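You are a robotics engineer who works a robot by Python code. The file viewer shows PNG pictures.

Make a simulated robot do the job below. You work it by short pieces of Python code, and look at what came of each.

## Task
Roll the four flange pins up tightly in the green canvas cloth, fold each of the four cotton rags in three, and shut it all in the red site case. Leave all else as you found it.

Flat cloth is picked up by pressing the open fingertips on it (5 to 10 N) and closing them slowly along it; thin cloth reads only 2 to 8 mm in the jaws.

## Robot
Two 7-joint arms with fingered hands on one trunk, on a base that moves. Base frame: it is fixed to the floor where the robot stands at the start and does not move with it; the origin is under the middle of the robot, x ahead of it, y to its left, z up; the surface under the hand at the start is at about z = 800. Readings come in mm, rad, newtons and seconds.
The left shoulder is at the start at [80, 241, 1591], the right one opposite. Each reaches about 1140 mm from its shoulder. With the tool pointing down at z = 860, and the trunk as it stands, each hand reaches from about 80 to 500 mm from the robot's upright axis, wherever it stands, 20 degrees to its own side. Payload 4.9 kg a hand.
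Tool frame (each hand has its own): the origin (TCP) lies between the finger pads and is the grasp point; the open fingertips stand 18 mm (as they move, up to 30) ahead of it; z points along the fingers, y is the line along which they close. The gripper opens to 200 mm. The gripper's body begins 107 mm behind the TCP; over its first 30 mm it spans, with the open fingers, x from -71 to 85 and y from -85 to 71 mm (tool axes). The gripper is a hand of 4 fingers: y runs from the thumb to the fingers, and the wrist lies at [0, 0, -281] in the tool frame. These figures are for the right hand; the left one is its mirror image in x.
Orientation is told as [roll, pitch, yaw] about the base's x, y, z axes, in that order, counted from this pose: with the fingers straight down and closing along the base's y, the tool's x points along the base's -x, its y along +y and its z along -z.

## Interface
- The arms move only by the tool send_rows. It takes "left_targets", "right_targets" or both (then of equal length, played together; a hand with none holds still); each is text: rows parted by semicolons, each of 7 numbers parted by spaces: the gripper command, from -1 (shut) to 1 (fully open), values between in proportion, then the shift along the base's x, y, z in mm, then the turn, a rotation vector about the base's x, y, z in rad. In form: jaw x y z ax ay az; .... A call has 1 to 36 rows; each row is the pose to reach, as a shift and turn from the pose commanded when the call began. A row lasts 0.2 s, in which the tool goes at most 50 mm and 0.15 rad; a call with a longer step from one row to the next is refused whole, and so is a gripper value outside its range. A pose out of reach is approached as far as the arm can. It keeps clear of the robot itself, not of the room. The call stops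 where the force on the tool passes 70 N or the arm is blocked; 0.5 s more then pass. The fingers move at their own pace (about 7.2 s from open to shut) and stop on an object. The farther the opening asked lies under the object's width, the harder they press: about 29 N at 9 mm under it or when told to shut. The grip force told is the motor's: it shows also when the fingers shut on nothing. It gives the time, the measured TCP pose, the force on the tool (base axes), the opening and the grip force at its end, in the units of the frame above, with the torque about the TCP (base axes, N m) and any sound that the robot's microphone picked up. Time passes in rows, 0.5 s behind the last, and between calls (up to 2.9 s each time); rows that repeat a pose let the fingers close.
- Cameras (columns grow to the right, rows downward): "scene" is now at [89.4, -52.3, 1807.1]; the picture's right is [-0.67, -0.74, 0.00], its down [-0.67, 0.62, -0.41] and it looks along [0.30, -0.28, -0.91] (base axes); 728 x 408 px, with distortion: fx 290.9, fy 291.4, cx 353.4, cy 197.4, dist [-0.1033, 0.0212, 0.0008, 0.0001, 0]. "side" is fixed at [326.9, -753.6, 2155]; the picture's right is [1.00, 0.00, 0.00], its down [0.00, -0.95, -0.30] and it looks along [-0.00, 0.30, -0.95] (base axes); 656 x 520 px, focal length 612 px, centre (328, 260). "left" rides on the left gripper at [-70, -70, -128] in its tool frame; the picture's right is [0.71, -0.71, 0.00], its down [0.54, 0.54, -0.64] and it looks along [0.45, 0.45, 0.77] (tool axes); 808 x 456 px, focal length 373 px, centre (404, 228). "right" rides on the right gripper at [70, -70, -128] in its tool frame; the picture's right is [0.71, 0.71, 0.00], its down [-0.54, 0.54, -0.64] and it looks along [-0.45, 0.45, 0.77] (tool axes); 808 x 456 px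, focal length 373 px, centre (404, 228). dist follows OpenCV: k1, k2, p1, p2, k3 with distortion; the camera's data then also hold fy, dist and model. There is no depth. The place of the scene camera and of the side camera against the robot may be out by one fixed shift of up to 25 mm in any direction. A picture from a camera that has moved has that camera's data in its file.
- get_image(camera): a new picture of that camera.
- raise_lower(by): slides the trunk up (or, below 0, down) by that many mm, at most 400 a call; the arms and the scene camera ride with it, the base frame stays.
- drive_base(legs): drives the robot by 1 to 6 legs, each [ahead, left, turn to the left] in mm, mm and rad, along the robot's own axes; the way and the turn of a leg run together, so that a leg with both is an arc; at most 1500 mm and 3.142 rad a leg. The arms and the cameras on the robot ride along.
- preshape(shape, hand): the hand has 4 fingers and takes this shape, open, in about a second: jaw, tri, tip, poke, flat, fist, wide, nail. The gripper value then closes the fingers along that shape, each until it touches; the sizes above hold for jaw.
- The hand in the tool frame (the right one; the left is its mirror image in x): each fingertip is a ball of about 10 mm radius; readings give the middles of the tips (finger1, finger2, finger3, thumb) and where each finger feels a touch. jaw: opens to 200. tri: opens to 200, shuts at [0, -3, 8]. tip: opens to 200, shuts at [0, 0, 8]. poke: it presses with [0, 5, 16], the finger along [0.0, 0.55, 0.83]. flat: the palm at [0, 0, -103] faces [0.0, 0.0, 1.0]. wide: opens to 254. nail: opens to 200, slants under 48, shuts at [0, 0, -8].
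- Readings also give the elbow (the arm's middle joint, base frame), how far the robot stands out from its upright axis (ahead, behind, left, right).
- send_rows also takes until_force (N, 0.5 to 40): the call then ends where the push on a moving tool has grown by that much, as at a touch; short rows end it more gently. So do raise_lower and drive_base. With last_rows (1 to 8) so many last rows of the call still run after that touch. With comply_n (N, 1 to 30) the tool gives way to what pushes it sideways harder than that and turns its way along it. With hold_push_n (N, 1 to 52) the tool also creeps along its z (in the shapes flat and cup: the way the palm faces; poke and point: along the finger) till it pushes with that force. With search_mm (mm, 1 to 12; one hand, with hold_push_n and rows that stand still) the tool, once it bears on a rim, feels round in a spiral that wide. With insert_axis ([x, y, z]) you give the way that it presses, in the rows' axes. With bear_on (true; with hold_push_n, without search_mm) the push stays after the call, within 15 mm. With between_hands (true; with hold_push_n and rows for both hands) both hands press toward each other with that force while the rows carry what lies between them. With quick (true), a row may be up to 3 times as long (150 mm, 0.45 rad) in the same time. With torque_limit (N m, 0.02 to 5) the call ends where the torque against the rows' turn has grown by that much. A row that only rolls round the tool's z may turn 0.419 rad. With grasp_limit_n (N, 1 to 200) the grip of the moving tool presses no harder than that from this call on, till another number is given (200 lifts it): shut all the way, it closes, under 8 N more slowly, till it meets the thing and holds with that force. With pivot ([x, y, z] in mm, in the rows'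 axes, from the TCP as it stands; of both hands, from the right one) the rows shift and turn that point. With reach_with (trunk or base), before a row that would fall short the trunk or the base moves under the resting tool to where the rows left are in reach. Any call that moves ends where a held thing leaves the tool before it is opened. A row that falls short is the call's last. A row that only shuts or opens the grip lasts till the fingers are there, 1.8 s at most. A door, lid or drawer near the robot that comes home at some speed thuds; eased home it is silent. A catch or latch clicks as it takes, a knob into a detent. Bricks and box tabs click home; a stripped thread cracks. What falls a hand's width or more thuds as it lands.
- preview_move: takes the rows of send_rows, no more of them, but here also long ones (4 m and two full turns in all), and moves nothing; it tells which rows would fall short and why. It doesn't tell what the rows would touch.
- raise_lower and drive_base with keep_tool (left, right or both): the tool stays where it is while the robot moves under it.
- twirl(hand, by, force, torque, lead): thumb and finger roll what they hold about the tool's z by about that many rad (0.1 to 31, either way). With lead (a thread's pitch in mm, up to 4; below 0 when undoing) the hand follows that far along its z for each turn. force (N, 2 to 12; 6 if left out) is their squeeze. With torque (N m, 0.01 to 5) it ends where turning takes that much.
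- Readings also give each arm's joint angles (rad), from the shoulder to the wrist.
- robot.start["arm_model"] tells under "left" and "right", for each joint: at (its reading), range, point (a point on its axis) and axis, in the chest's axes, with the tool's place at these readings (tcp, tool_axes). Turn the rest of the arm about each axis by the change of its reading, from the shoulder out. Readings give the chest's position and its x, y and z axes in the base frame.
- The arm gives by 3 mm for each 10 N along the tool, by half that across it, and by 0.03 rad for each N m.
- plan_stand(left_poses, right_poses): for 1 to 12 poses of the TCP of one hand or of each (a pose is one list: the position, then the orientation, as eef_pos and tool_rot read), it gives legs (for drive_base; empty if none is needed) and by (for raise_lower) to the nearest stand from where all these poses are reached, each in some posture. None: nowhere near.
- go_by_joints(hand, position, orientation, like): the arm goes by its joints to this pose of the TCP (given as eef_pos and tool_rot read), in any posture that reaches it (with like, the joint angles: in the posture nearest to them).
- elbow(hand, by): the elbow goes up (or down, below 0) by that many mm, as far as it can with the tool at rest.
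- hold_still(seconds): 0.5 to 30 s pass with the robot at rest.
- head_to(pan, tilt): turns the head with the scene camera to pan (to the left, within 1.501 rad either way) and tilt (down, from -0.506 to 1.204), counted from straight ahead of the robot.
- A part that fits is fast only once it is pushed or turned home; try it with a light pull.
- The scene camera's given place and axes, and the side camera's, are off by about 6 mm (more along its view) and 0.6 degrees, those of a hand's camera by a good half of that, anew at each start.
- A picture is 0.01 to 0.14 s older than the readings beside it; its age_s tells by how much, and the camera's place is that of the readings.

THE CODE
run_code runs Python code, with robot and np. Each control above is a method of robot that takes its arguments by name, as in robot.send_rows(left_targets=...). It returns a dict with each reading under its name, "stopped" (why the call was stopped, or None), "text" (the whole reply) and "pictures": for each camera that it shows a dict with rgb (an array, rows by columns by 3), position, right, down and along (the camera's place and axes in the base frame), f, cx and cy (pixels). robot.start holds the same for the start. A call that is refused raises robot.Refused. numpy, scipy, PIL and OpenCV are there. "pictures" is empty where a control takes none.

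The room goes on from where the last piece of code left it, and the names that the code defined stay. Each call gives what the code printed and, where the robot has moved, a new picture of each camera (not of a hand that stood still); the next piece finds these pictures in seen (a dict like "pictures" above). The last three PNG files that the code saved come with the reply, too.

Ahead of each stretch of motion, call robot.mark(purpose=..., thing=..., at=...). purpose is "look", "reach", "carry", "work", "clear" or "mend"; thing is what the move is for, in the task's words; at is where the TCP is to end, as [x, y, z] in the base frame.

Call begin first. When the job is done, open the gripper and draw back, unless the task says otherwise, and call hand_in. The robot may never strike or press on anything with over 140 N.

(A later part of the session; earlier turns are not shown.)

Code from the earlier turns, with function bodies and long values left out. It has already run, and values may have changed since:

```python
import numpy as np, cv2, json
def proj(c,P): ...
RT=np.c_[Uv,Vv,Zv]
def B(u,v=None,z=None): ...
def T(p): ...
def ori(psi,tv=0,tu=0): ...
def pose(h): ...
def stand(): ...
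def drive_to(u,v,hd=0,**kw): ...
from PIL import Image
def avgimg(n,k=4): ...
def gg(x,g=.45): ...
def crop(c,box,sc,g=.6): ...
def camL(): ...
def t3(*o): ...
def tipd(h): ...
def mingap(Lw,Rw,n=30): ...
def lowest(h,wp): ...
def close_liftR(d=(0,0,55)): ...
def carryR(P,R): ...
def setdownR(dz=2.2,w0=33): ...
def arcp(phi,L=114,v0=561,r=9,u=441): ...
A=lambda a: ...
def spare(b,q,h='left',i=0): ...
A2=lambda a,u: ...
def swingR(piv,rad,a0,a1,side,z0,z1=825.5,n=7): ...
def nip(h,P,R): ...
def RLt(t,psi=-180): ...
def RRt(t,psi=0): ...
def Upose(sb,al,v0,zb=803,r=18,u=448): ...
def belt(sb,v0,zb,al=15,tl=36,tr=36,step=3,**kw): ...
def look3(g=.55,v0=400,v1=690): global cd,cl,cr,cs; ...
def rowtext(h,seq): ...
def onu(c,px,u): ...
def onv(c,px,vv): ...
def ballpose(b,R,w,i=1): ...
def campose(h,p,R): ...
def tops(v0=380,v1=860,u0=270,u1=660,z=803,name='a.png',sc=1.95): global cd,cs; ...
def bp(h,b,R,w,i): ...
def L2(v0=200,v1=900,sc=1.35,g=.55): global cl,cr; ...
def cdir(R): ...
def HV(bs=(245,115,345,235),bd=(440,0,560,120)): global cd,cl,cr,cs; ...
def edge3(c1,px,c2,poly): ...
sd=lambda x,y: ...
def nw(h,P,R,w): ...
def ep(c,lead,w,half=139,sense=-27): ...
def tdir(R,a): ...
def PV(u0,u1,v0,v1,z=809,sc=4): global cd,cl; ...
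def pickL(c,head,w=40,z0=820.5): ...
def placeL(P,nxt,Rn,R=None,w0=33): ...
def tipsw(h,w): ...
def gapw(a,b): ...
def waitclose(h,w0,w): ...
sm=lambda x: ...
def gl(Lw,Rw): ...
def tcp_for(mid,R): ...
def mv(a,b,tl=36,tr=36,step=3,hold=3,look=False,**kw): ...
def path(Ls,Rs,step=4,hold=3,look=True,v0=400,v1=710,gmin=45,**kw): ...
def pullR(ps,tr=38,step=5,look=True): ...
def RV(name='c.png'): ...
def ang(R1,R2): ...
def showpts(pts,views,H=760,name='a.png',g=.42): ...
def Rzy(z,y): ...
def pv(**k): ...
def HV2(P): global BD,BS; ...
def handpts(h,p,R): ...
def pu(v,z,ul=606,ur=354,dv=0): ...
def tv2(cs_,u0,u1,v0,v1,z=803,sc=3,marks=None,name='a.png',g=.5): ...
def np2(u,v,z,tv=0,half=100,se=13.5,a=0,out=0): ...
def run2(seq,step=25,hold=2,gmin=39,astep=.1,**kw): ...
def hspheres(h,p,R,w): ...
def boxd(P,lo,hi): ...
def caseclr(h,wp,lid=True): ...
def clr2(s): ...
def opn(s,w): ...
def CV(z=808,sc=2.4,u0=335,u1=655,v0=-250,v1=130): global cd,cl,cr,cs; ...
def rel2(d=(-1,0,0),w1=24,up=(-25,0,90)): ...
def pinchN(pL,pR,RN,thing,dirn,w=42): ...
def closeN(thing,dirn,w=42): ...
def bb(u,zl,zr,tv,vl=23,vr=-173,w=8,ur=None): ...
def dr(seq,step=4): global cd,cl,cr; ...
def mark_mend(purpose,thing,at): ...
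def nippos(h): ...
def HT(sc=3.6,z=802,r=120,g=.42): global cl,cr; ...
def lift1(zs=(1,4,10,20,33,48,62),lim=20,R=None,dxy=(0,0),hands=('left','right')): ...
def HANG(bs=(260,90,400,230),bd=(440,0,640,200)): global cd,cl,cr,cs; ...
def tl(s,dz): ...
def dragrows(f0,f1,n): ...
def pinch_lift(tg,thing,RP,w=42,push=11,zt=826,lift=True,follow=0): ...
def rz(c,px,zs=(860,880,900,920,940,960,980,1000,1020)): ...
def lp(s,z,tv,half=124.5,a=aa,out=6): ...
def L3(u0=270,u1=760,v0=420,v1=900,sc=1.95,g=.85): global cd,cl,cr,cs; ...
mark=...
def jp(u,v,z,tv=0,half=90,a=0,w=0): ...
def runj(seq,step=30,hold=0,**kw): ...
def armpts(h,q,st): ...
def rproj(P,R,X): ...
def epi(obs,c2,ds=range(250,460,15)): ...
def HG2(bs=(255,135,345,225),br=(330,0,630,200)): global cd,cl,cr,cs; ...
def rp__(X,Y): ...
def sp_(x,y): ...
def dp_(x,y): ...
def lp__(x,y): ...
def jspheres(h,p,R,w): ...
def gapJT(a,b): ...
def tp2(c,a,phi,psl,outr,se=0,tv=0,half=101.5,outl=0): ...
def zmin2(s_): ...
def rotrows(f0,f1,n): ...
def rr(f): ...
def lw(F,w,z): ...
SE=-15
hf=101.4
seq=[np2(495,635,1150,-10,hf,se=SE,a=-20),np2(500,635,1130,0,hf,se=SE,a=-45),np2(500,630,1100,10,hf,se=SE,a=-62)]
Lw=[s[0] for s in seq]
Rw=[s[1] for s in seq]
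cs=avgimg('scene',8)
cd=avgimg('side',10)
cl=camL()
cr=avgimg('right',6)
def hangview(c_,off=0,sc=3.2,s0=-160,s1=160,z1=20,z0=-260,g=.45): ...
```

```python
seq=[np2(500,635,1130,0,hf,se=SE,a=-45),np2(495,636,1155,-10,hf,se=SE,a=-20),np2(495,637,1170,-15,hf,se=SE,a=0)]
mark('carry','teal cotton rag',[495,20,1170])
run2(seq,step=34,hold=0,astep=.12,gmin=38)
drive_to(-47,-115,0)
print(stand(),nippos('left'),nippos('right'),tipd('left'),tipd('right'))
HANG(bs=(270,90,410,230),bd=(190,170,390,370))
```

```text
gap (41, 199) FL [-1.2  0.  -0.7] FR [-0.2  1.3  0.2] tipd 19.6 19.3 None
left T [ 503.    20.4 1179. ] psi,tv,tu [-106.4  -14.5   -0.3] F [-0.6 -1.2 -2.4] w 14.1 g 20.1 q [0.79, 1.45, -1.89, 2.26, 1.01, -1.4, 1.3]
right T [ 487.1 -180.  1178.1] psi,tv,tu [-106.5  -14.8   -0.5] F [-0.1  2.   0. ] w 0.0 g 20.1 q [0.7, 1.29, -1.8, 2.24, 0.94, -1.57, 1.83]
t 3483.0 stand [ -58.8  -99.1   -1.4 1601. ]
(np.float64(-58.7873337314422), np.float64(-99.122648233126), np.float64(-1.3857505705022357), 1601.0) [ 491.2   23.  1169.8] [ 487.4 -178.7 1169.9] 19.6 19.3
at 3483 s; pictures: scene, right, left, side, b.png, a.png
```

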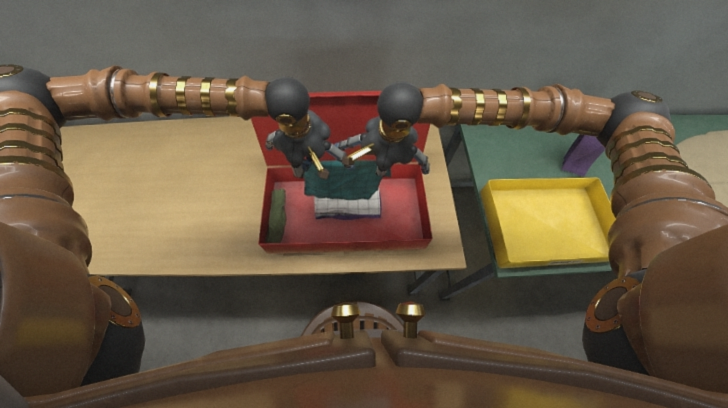

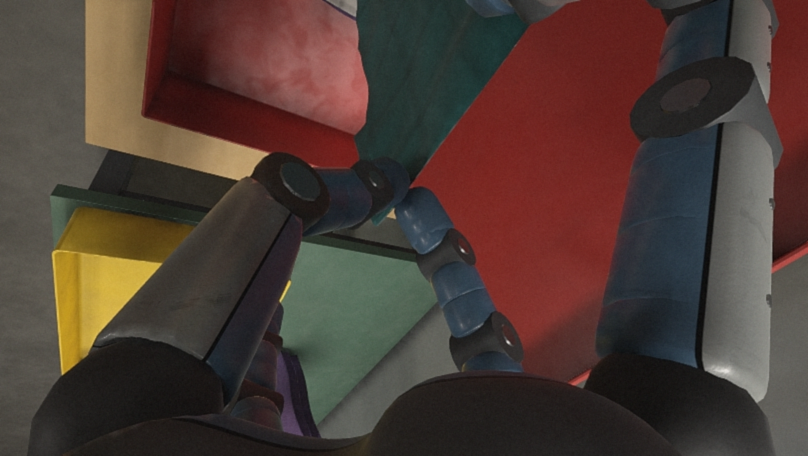

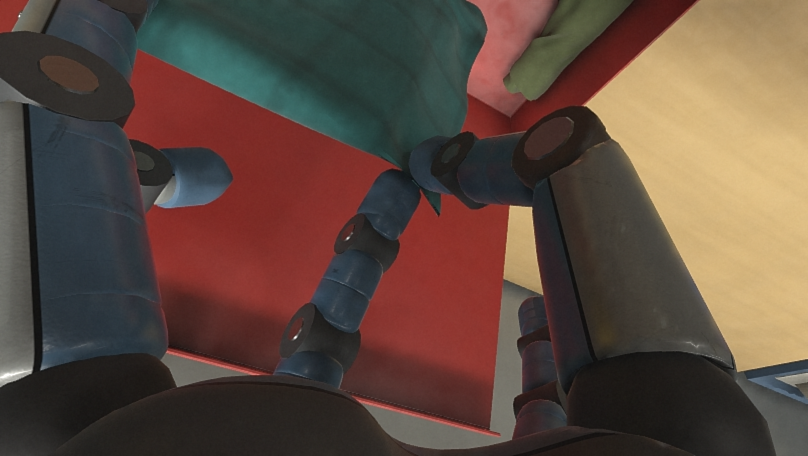

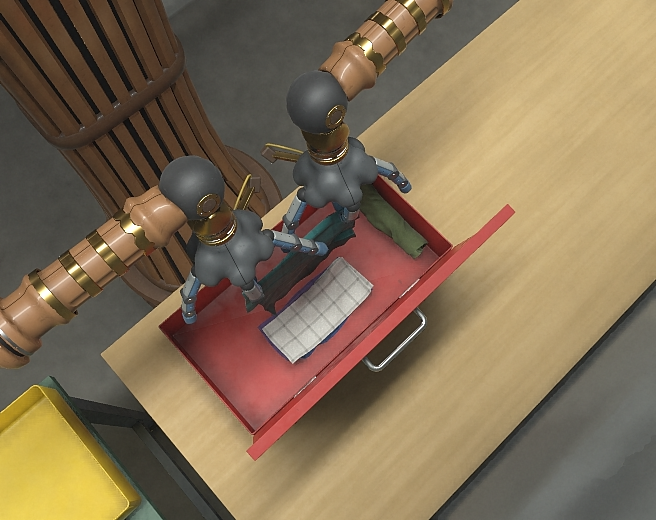

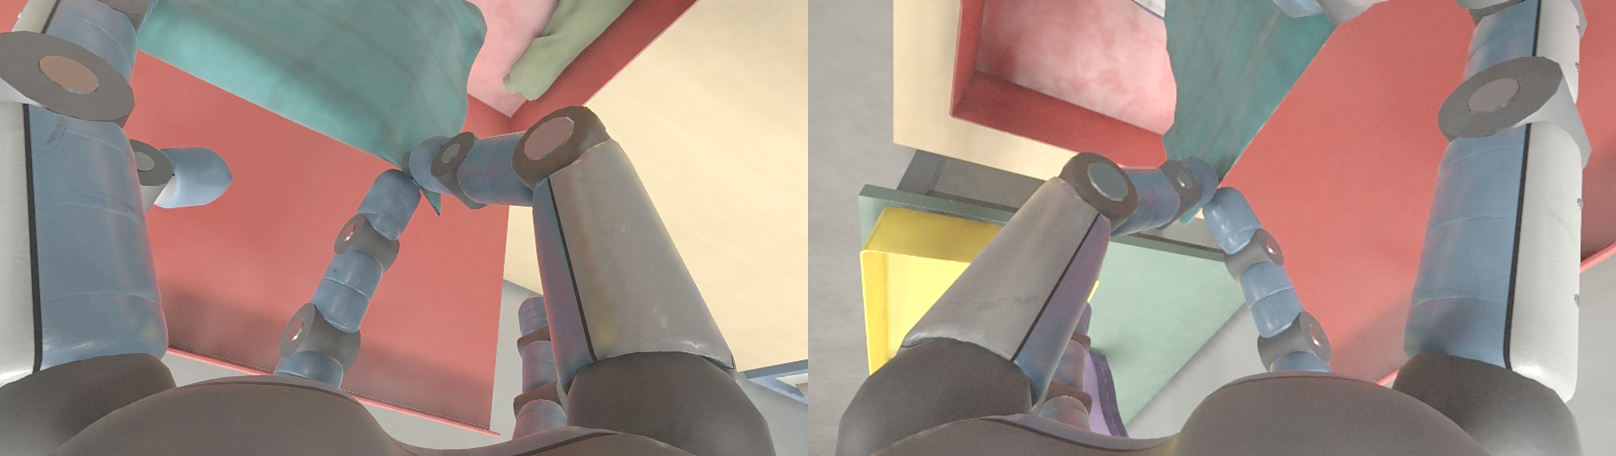

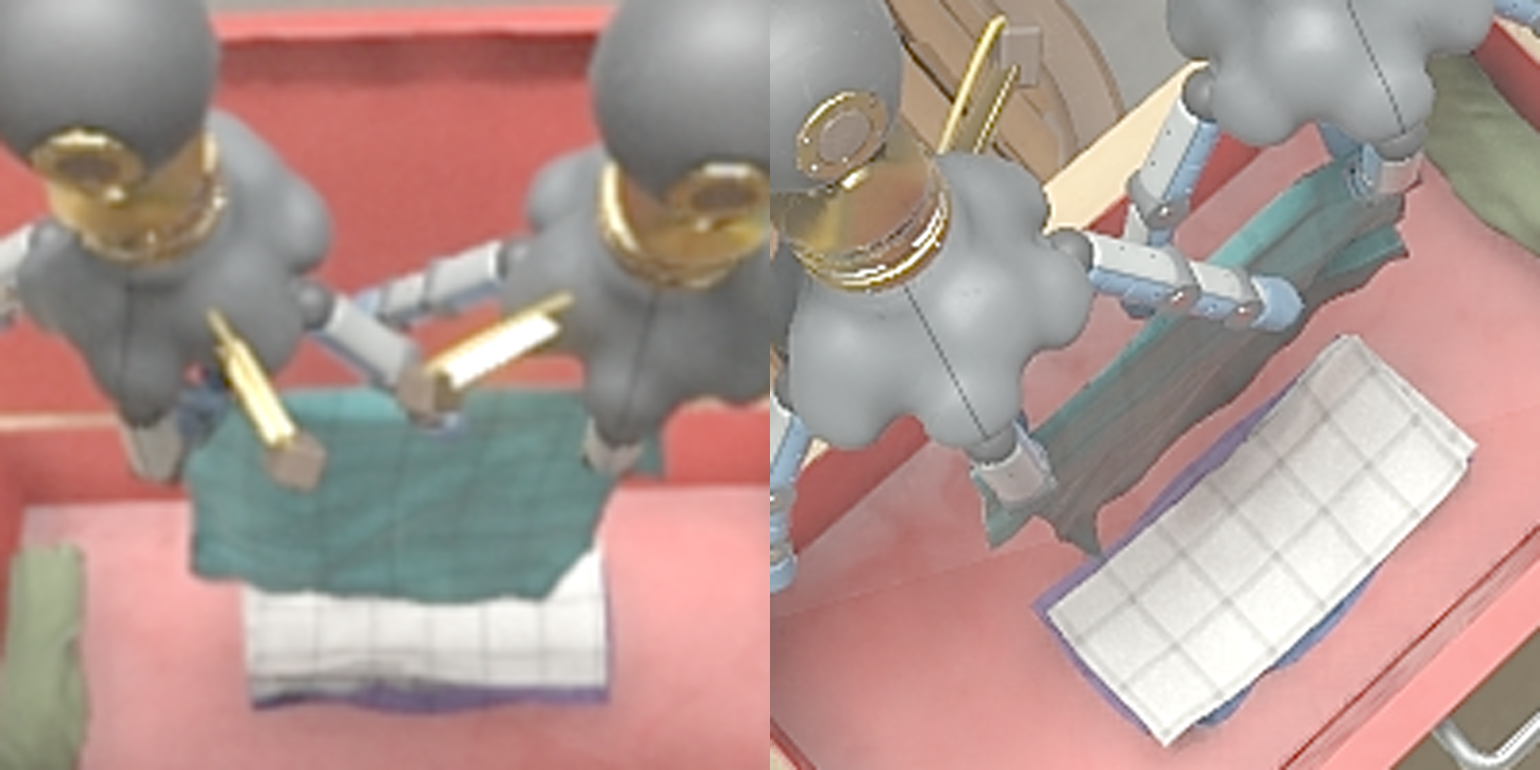

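```python
S_=lambda x,y:(cs,(270+x/5.5,90+y/5.5));D_=lambda x,y:(cd,(190+(x-770)/3.85,170+y/3.85))
t3(S_(192,575),D_(1408,255));t3(S_(545,600),D_(1100,555))
t3(S_(606,685),D_(1047,612));t3(S_(250,688),D_(1345,335))
Image.fromarray(np.hstack([hangview(cs,sc=2.9),hangview(cd,sc=2.9)])).save('a.png')
```

```text
[495.  64. 965.] [2.8, 2.8]
[ 495. -158.  918.] [2.8, 2.8]
[ 477. -199.  824.] [1.9, 1.9]
[476.  41. 834.] [0.5, 0.5]
at 3483 s; pictures: a.png
```

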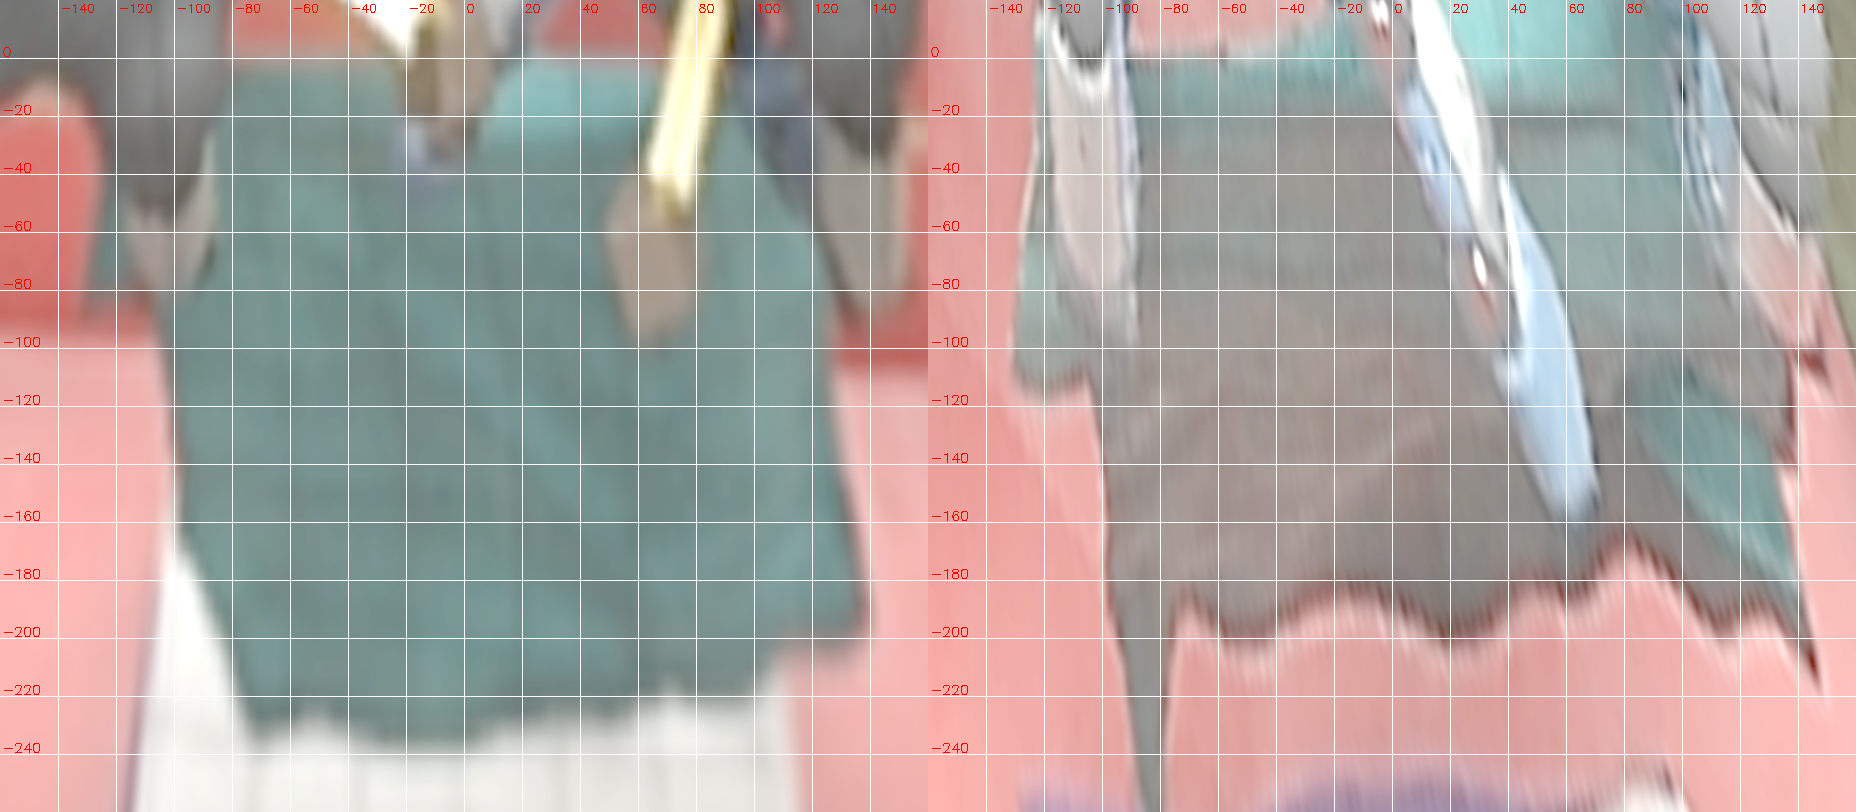

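```python
hf=101.0
seq=[tl(np2(u,v,z,tv,hf,se=SE),dz) for u,v,z,tv,dz in [(461,-86,1085,-18,4),(477,-87,1038,-21,6),(501,-87,1023,-24,6),(528,-86,999,-28,6),(566,-85,969,-34,5),(597,-84,946,-40,4)]]
print([clr2(s) for s in seq]);Lw=[s[0] for s in seq];Rw=[s[1] for s in seq];print([x[0] for x in mingap(Lw,Rw,20)],pv(left=Lw,right=Rw,sync=True))
```

```text
[{'lid': 148, 'skirt': 150, 'right': 167}, {'right': 122, 'lid': 128, 'front': 148}, {'right': 106, 'lid': 107, 'skirt': 129}, {'right': 83, 'lid': 83, 'skirt': 108}, {'lid': 45, 'right': 55, 'back': 70}, {'lid': 14, 'back': 36, 'right': 39}]
[43, 43, 43, 43, 43, 43, 43, 43, 44, 44, 45, 45, 45, 46, 46, 46, 46, 46, 46, 46] OK
at 3483 s; pictures: scene, side
```

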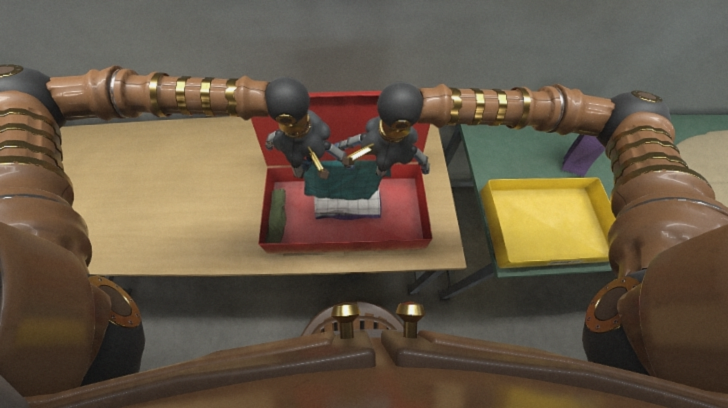

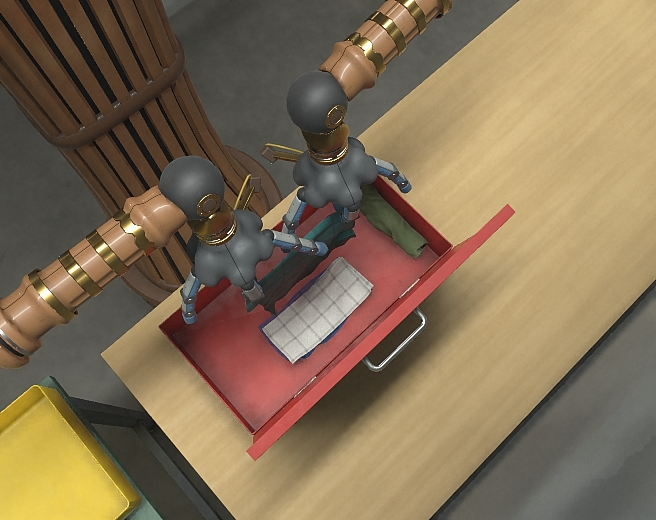

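```python
mark('work','teal cotton rag',[597,17,950])
run2(seq,step=19,hold=1)
CV(z=830)
```

```text
gap (43, 201) FL [-1.4 -1.3 -1.6] FR [-0.4  2.4  0.9] tipd 19.6 20.2 None
at 3494 s; pictures: scene, right, left, side, a.png, b.png
```

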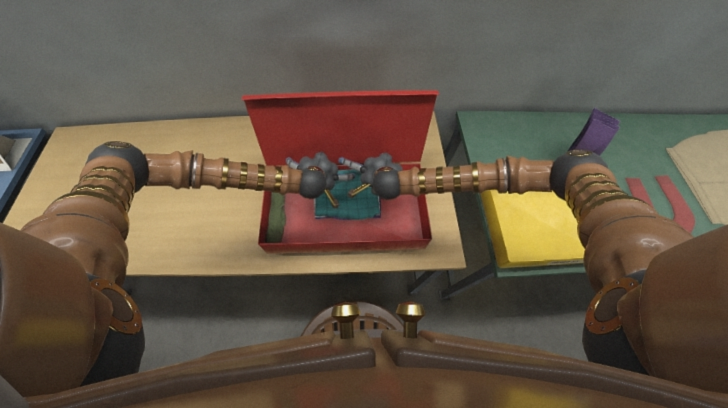

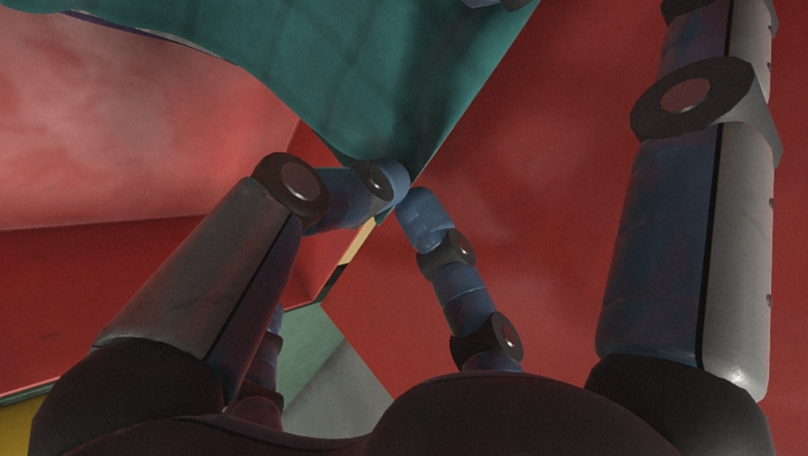

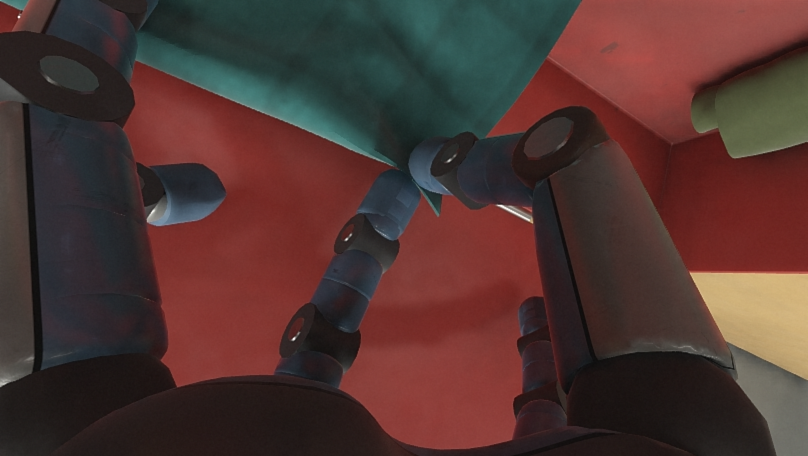

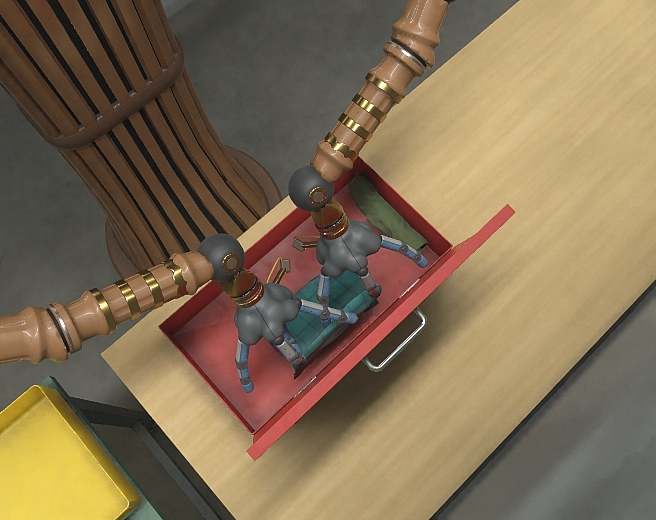

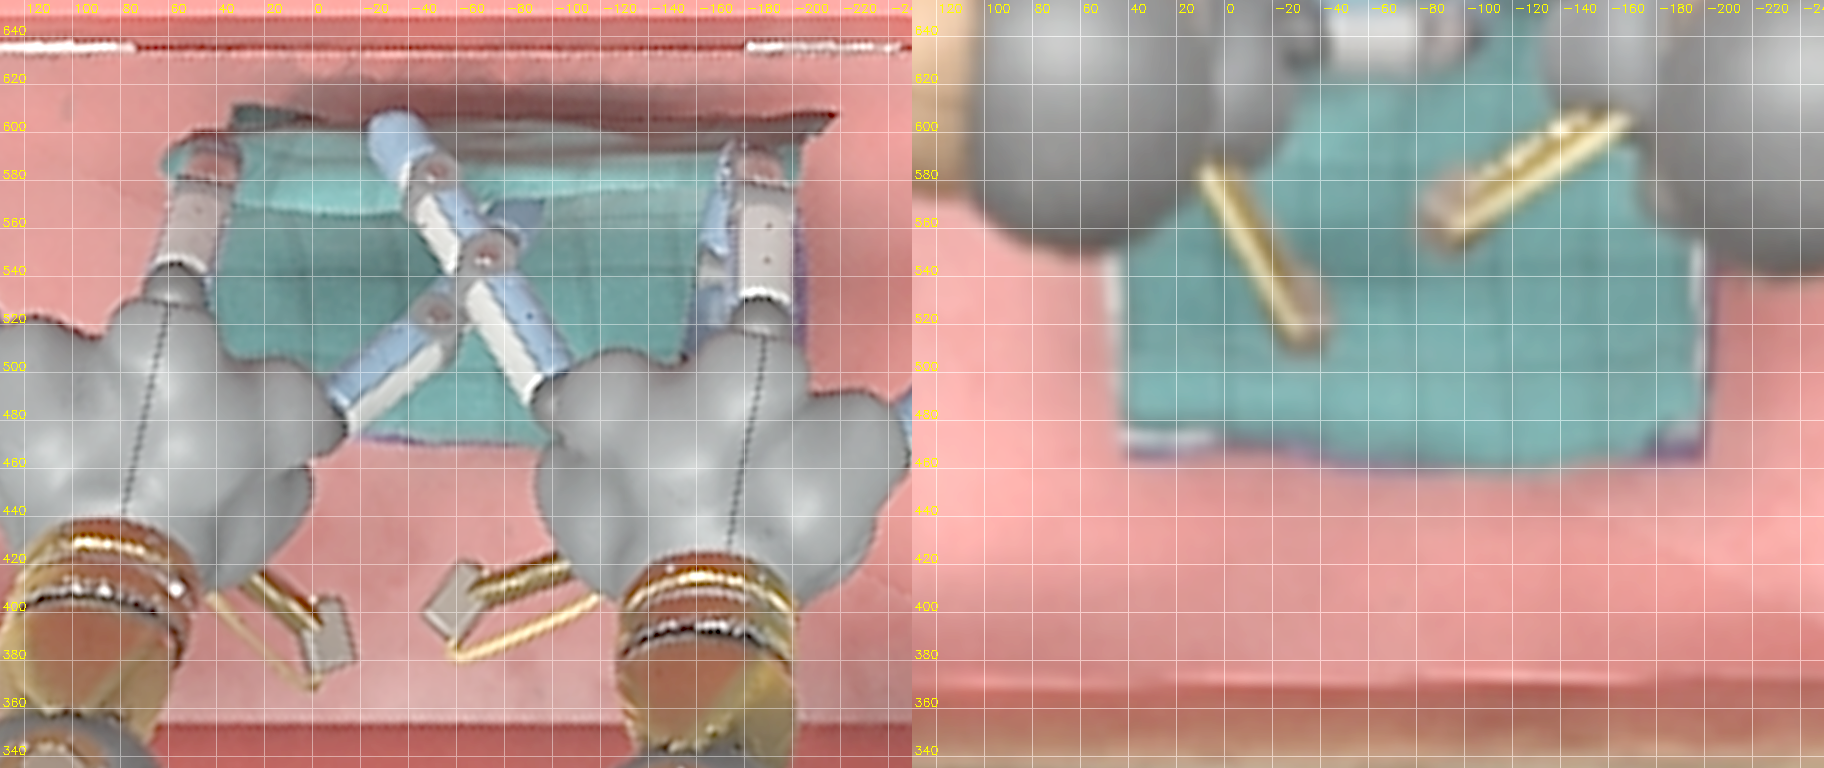

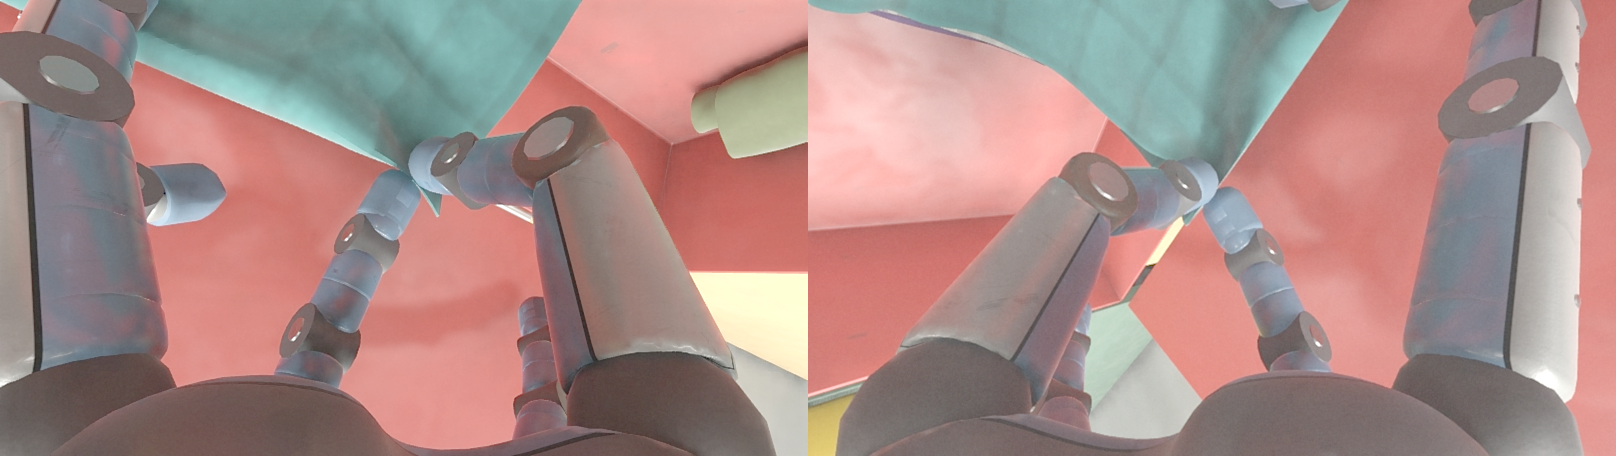

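```python
seq=[tl(np2(u,v,z,tv,hf,se=SE),dz) for u,v,z,tv,dz in [(565,-83,936,-34,3),(536,-82,912,-27,2),(515,-81,885,-21,1),(503,-80,862,-17,0)]]
print([clr2(s) for s in seq])
mark('work','teal cotton rag',[503,21,866])
run2(seq,step=16,hold=1)
CV(z=836)
```

```text
[{'right': 36, 'lid': 40, 'back': 48}, {'right': 35, 'back': 51, 'lid': 59}, {'right': 36, 'roll': 47, 'back': 63}, {'roll': 24, 'right': 37, 'floor': 41}]
gap (42, 202) FL [-0.2  0.8 -1.1] FR [0.5 1.4 0.1] tipd 19.6 18.4 None
at 3498 s; pictures: scene, right, left, side, a.png, b.png
```

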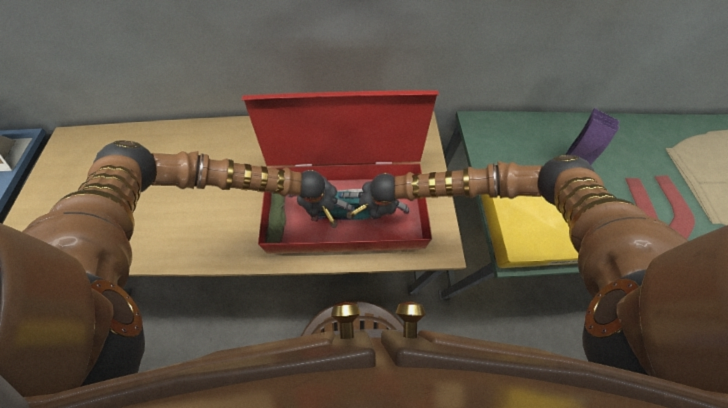

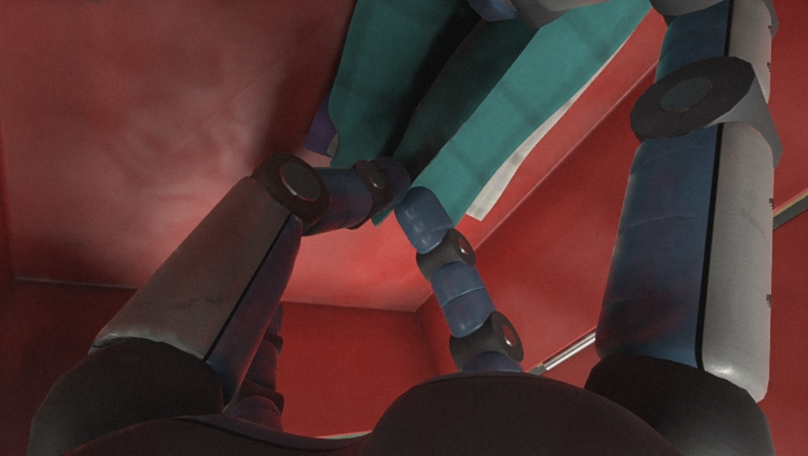

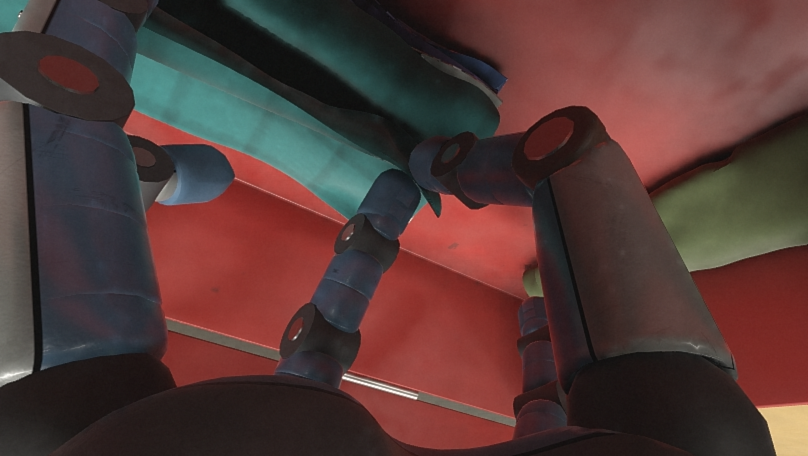

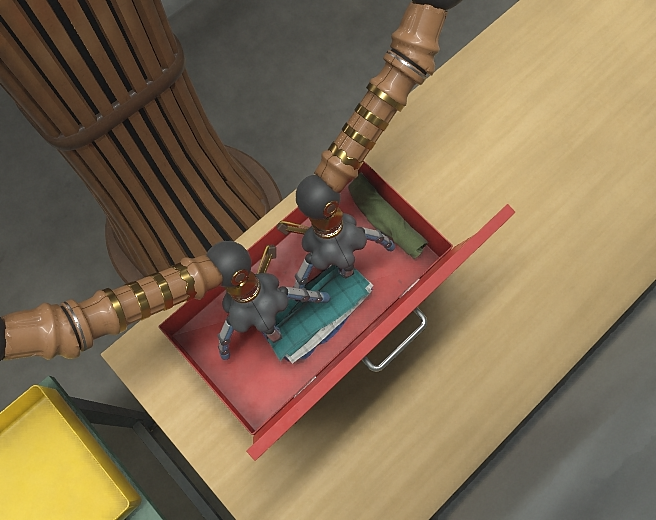

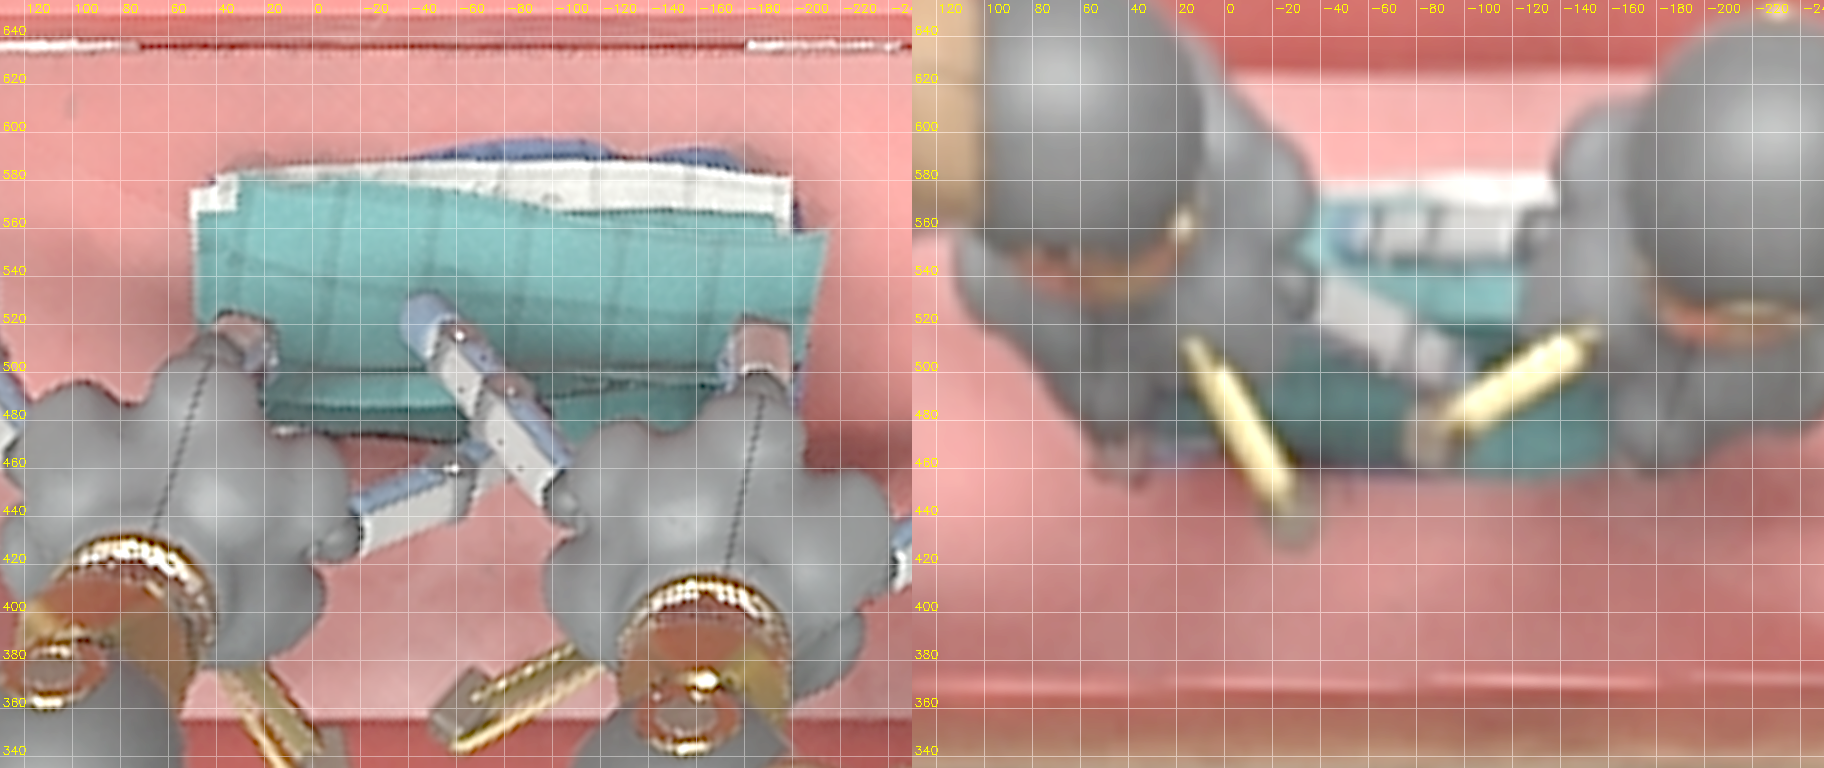

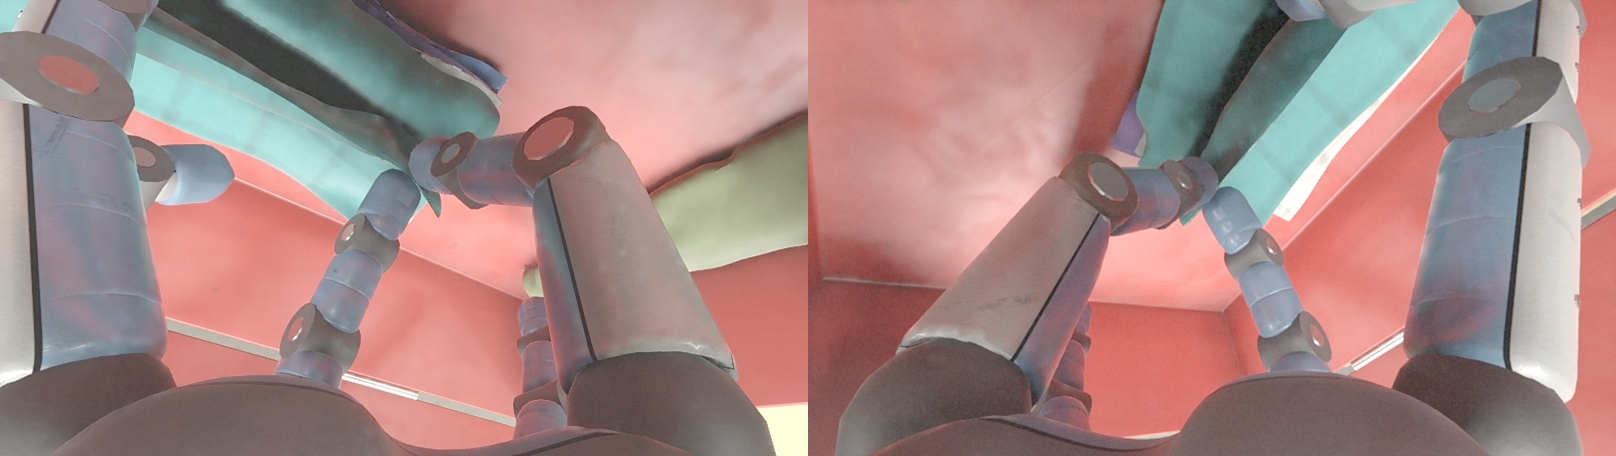

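```python
mark('clear','teal cotton rag',[467,24,980])
rel2(d=(-1,.25,0),up=(-25,0,90))
CV(z=836)
```

```text
[{'right': 11, 'roll': 37, 'left': 43}, {'right': 12, 'left': 42, 'roll': 42}, {'right': 13, 'left': 41, 'front': 42}, {'right': 30, 'front': 56, 'left': 67}]
at 3501 s; pictures: scene, right, left, side, a.png, b.png
```

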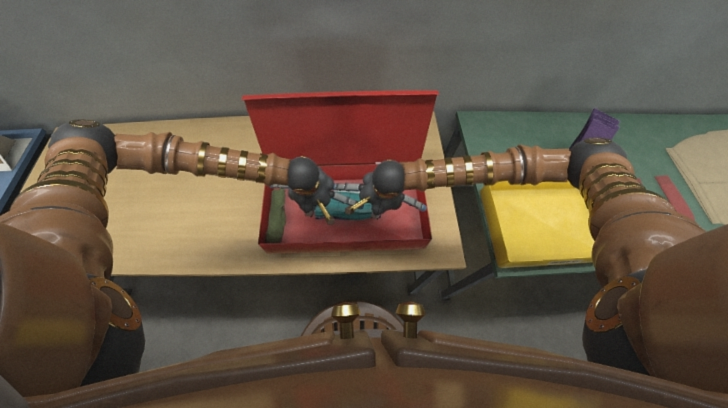

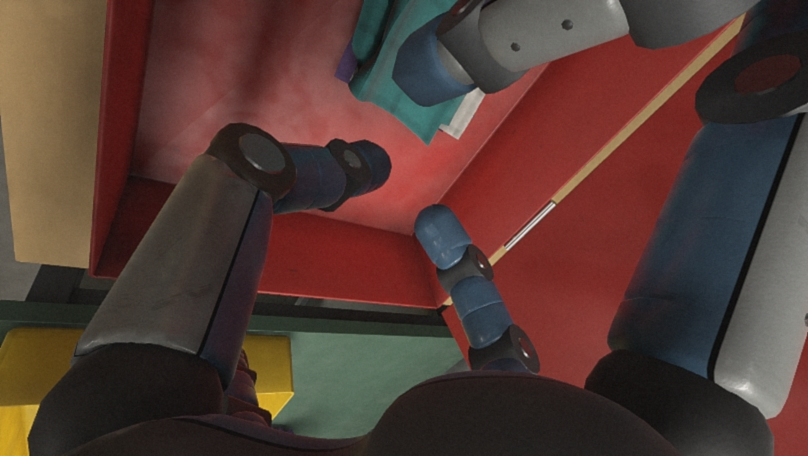

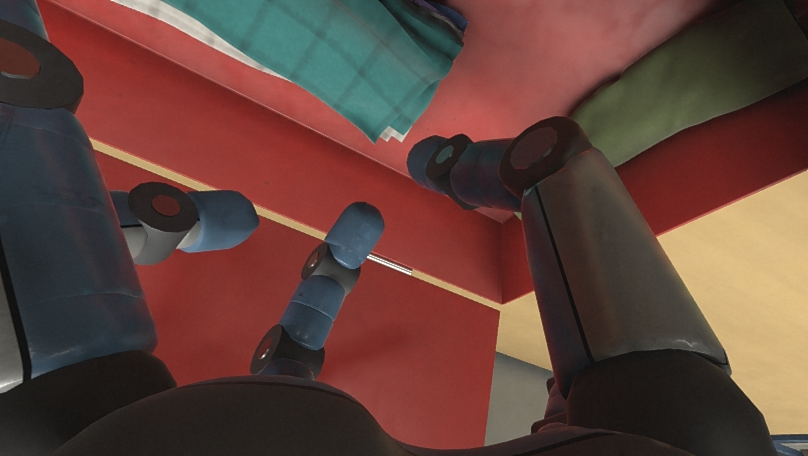

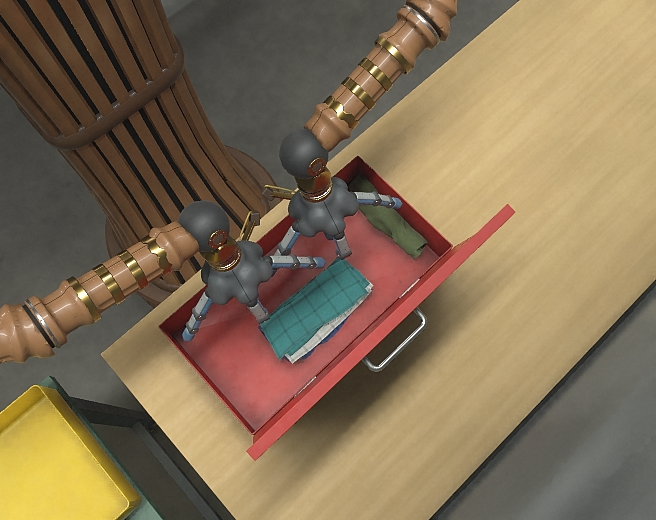

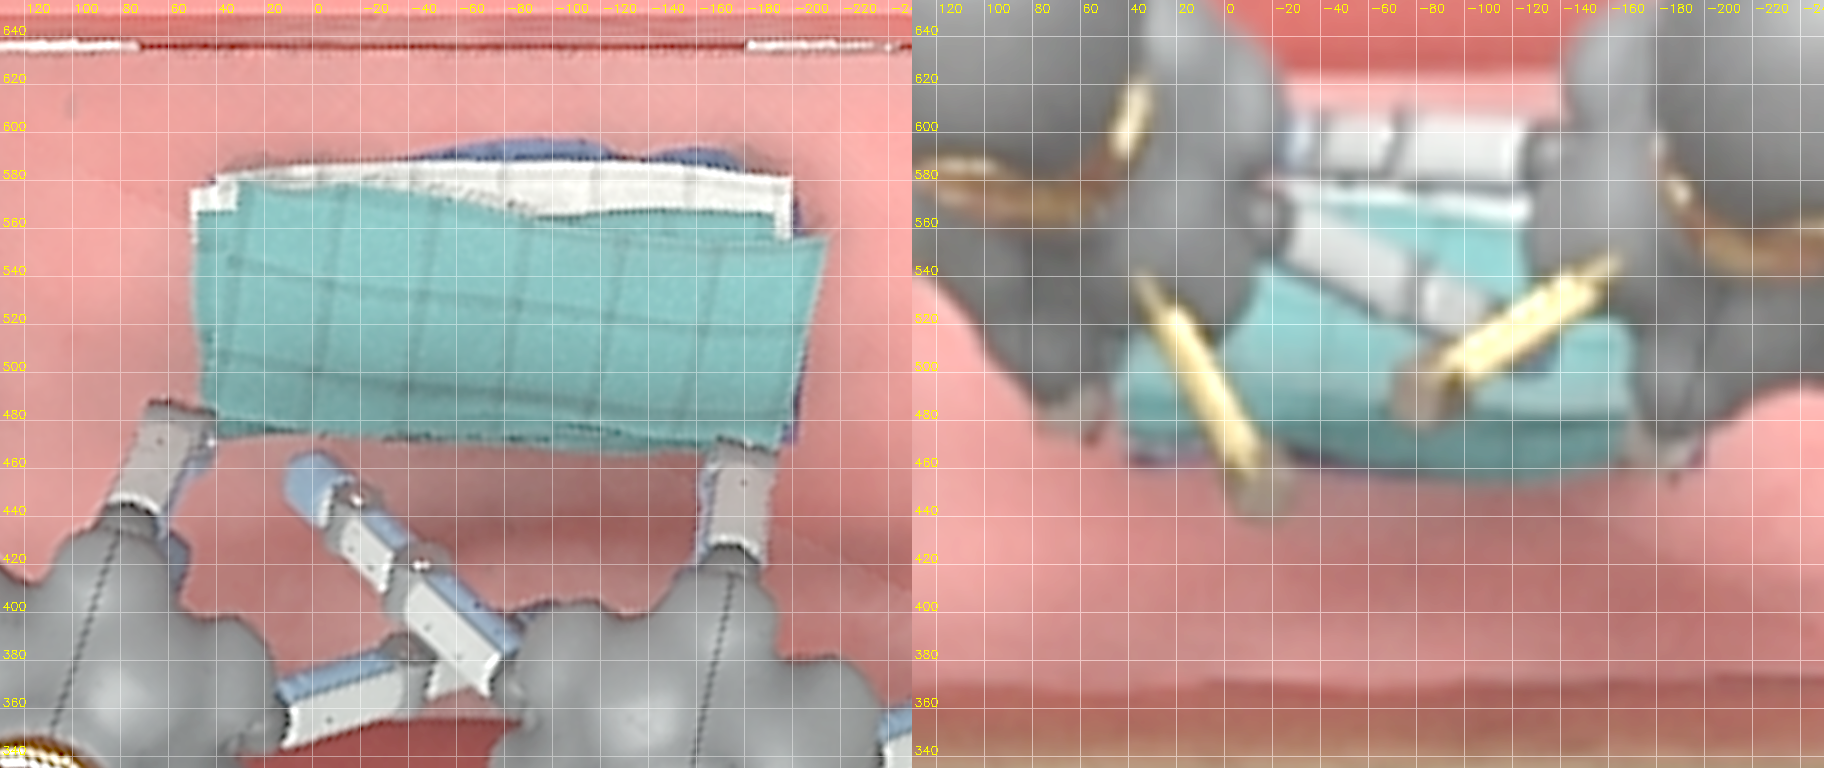

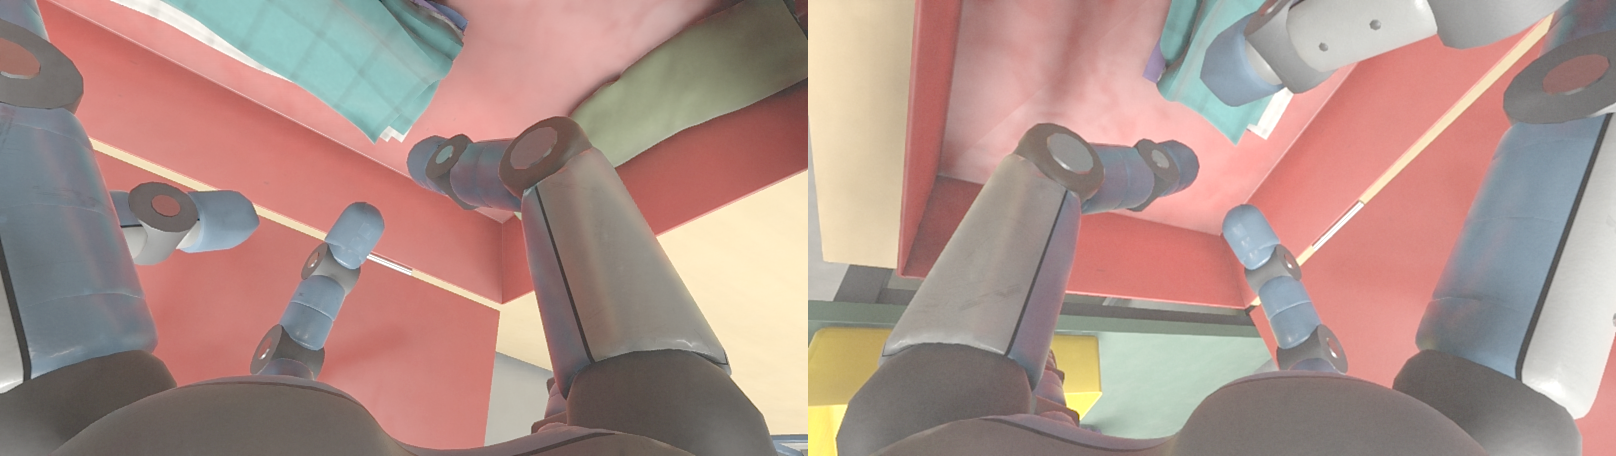

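```python
pl,Rl=pose('left');pr_,Rr=pose('right');pl=T(pl);pr_=T(pr_)
seq=[((pl+[-5,65,30],Rl,28),(pr_+[-5,-65,30],Rr,28)),((np.array([450.,150,1080]),ori(-125,-8),60),(np.array([440.,-290,1080]),ori(-70,-8),50)),((np.array([470.,190,1150]),ori(-135,0),80),(np.array([440.,-300,1150]),ori(-15,0),60))]
Lw=[s[0] for s in seq];Rw=[s[1] for s in seq];print([x[0] for x in mingap(Lw,Rw,20)],pv(left=Lw,right=Rw,sync=True),[clr2(s) for s in seq])
mark('reach','red site case',[470,190,1150])
run2(seq,step=40,hold=0,astep=.135,gmin=38)
cs=avgimg('scene',8);cd=avgimg('side',8);cl=camL();cr=avgimg('right',4)
tv2((cd,cs),335,655,-250,240,z=830,sc=1.95,g=.55)
Image.fromarray(np.hstack([gg(cl['rgb'],.45),gg(cr['rgb'],.45)])).save('b.png')
```

```text
[42, 51, 62, 75, 89, 103, 120, 141, 164, 184, 200, 214, 231, 250, 269, 290, 311, 333, 339, 340] OK [{'right': 100, 'front': 109, 'left': 118}, {'skirt': 121, 'lid': 139, 'left': 154}, {'skirt': 73, 'lid': 91, 'left': 222}]
gap (40, 209) FL [-1.3  0.  -2.3] FR [0.  1.2 0.1] tipd 99.5 79.6 None
at 3504 s; pictures: scene, right, left, side, a.png, b.png
```

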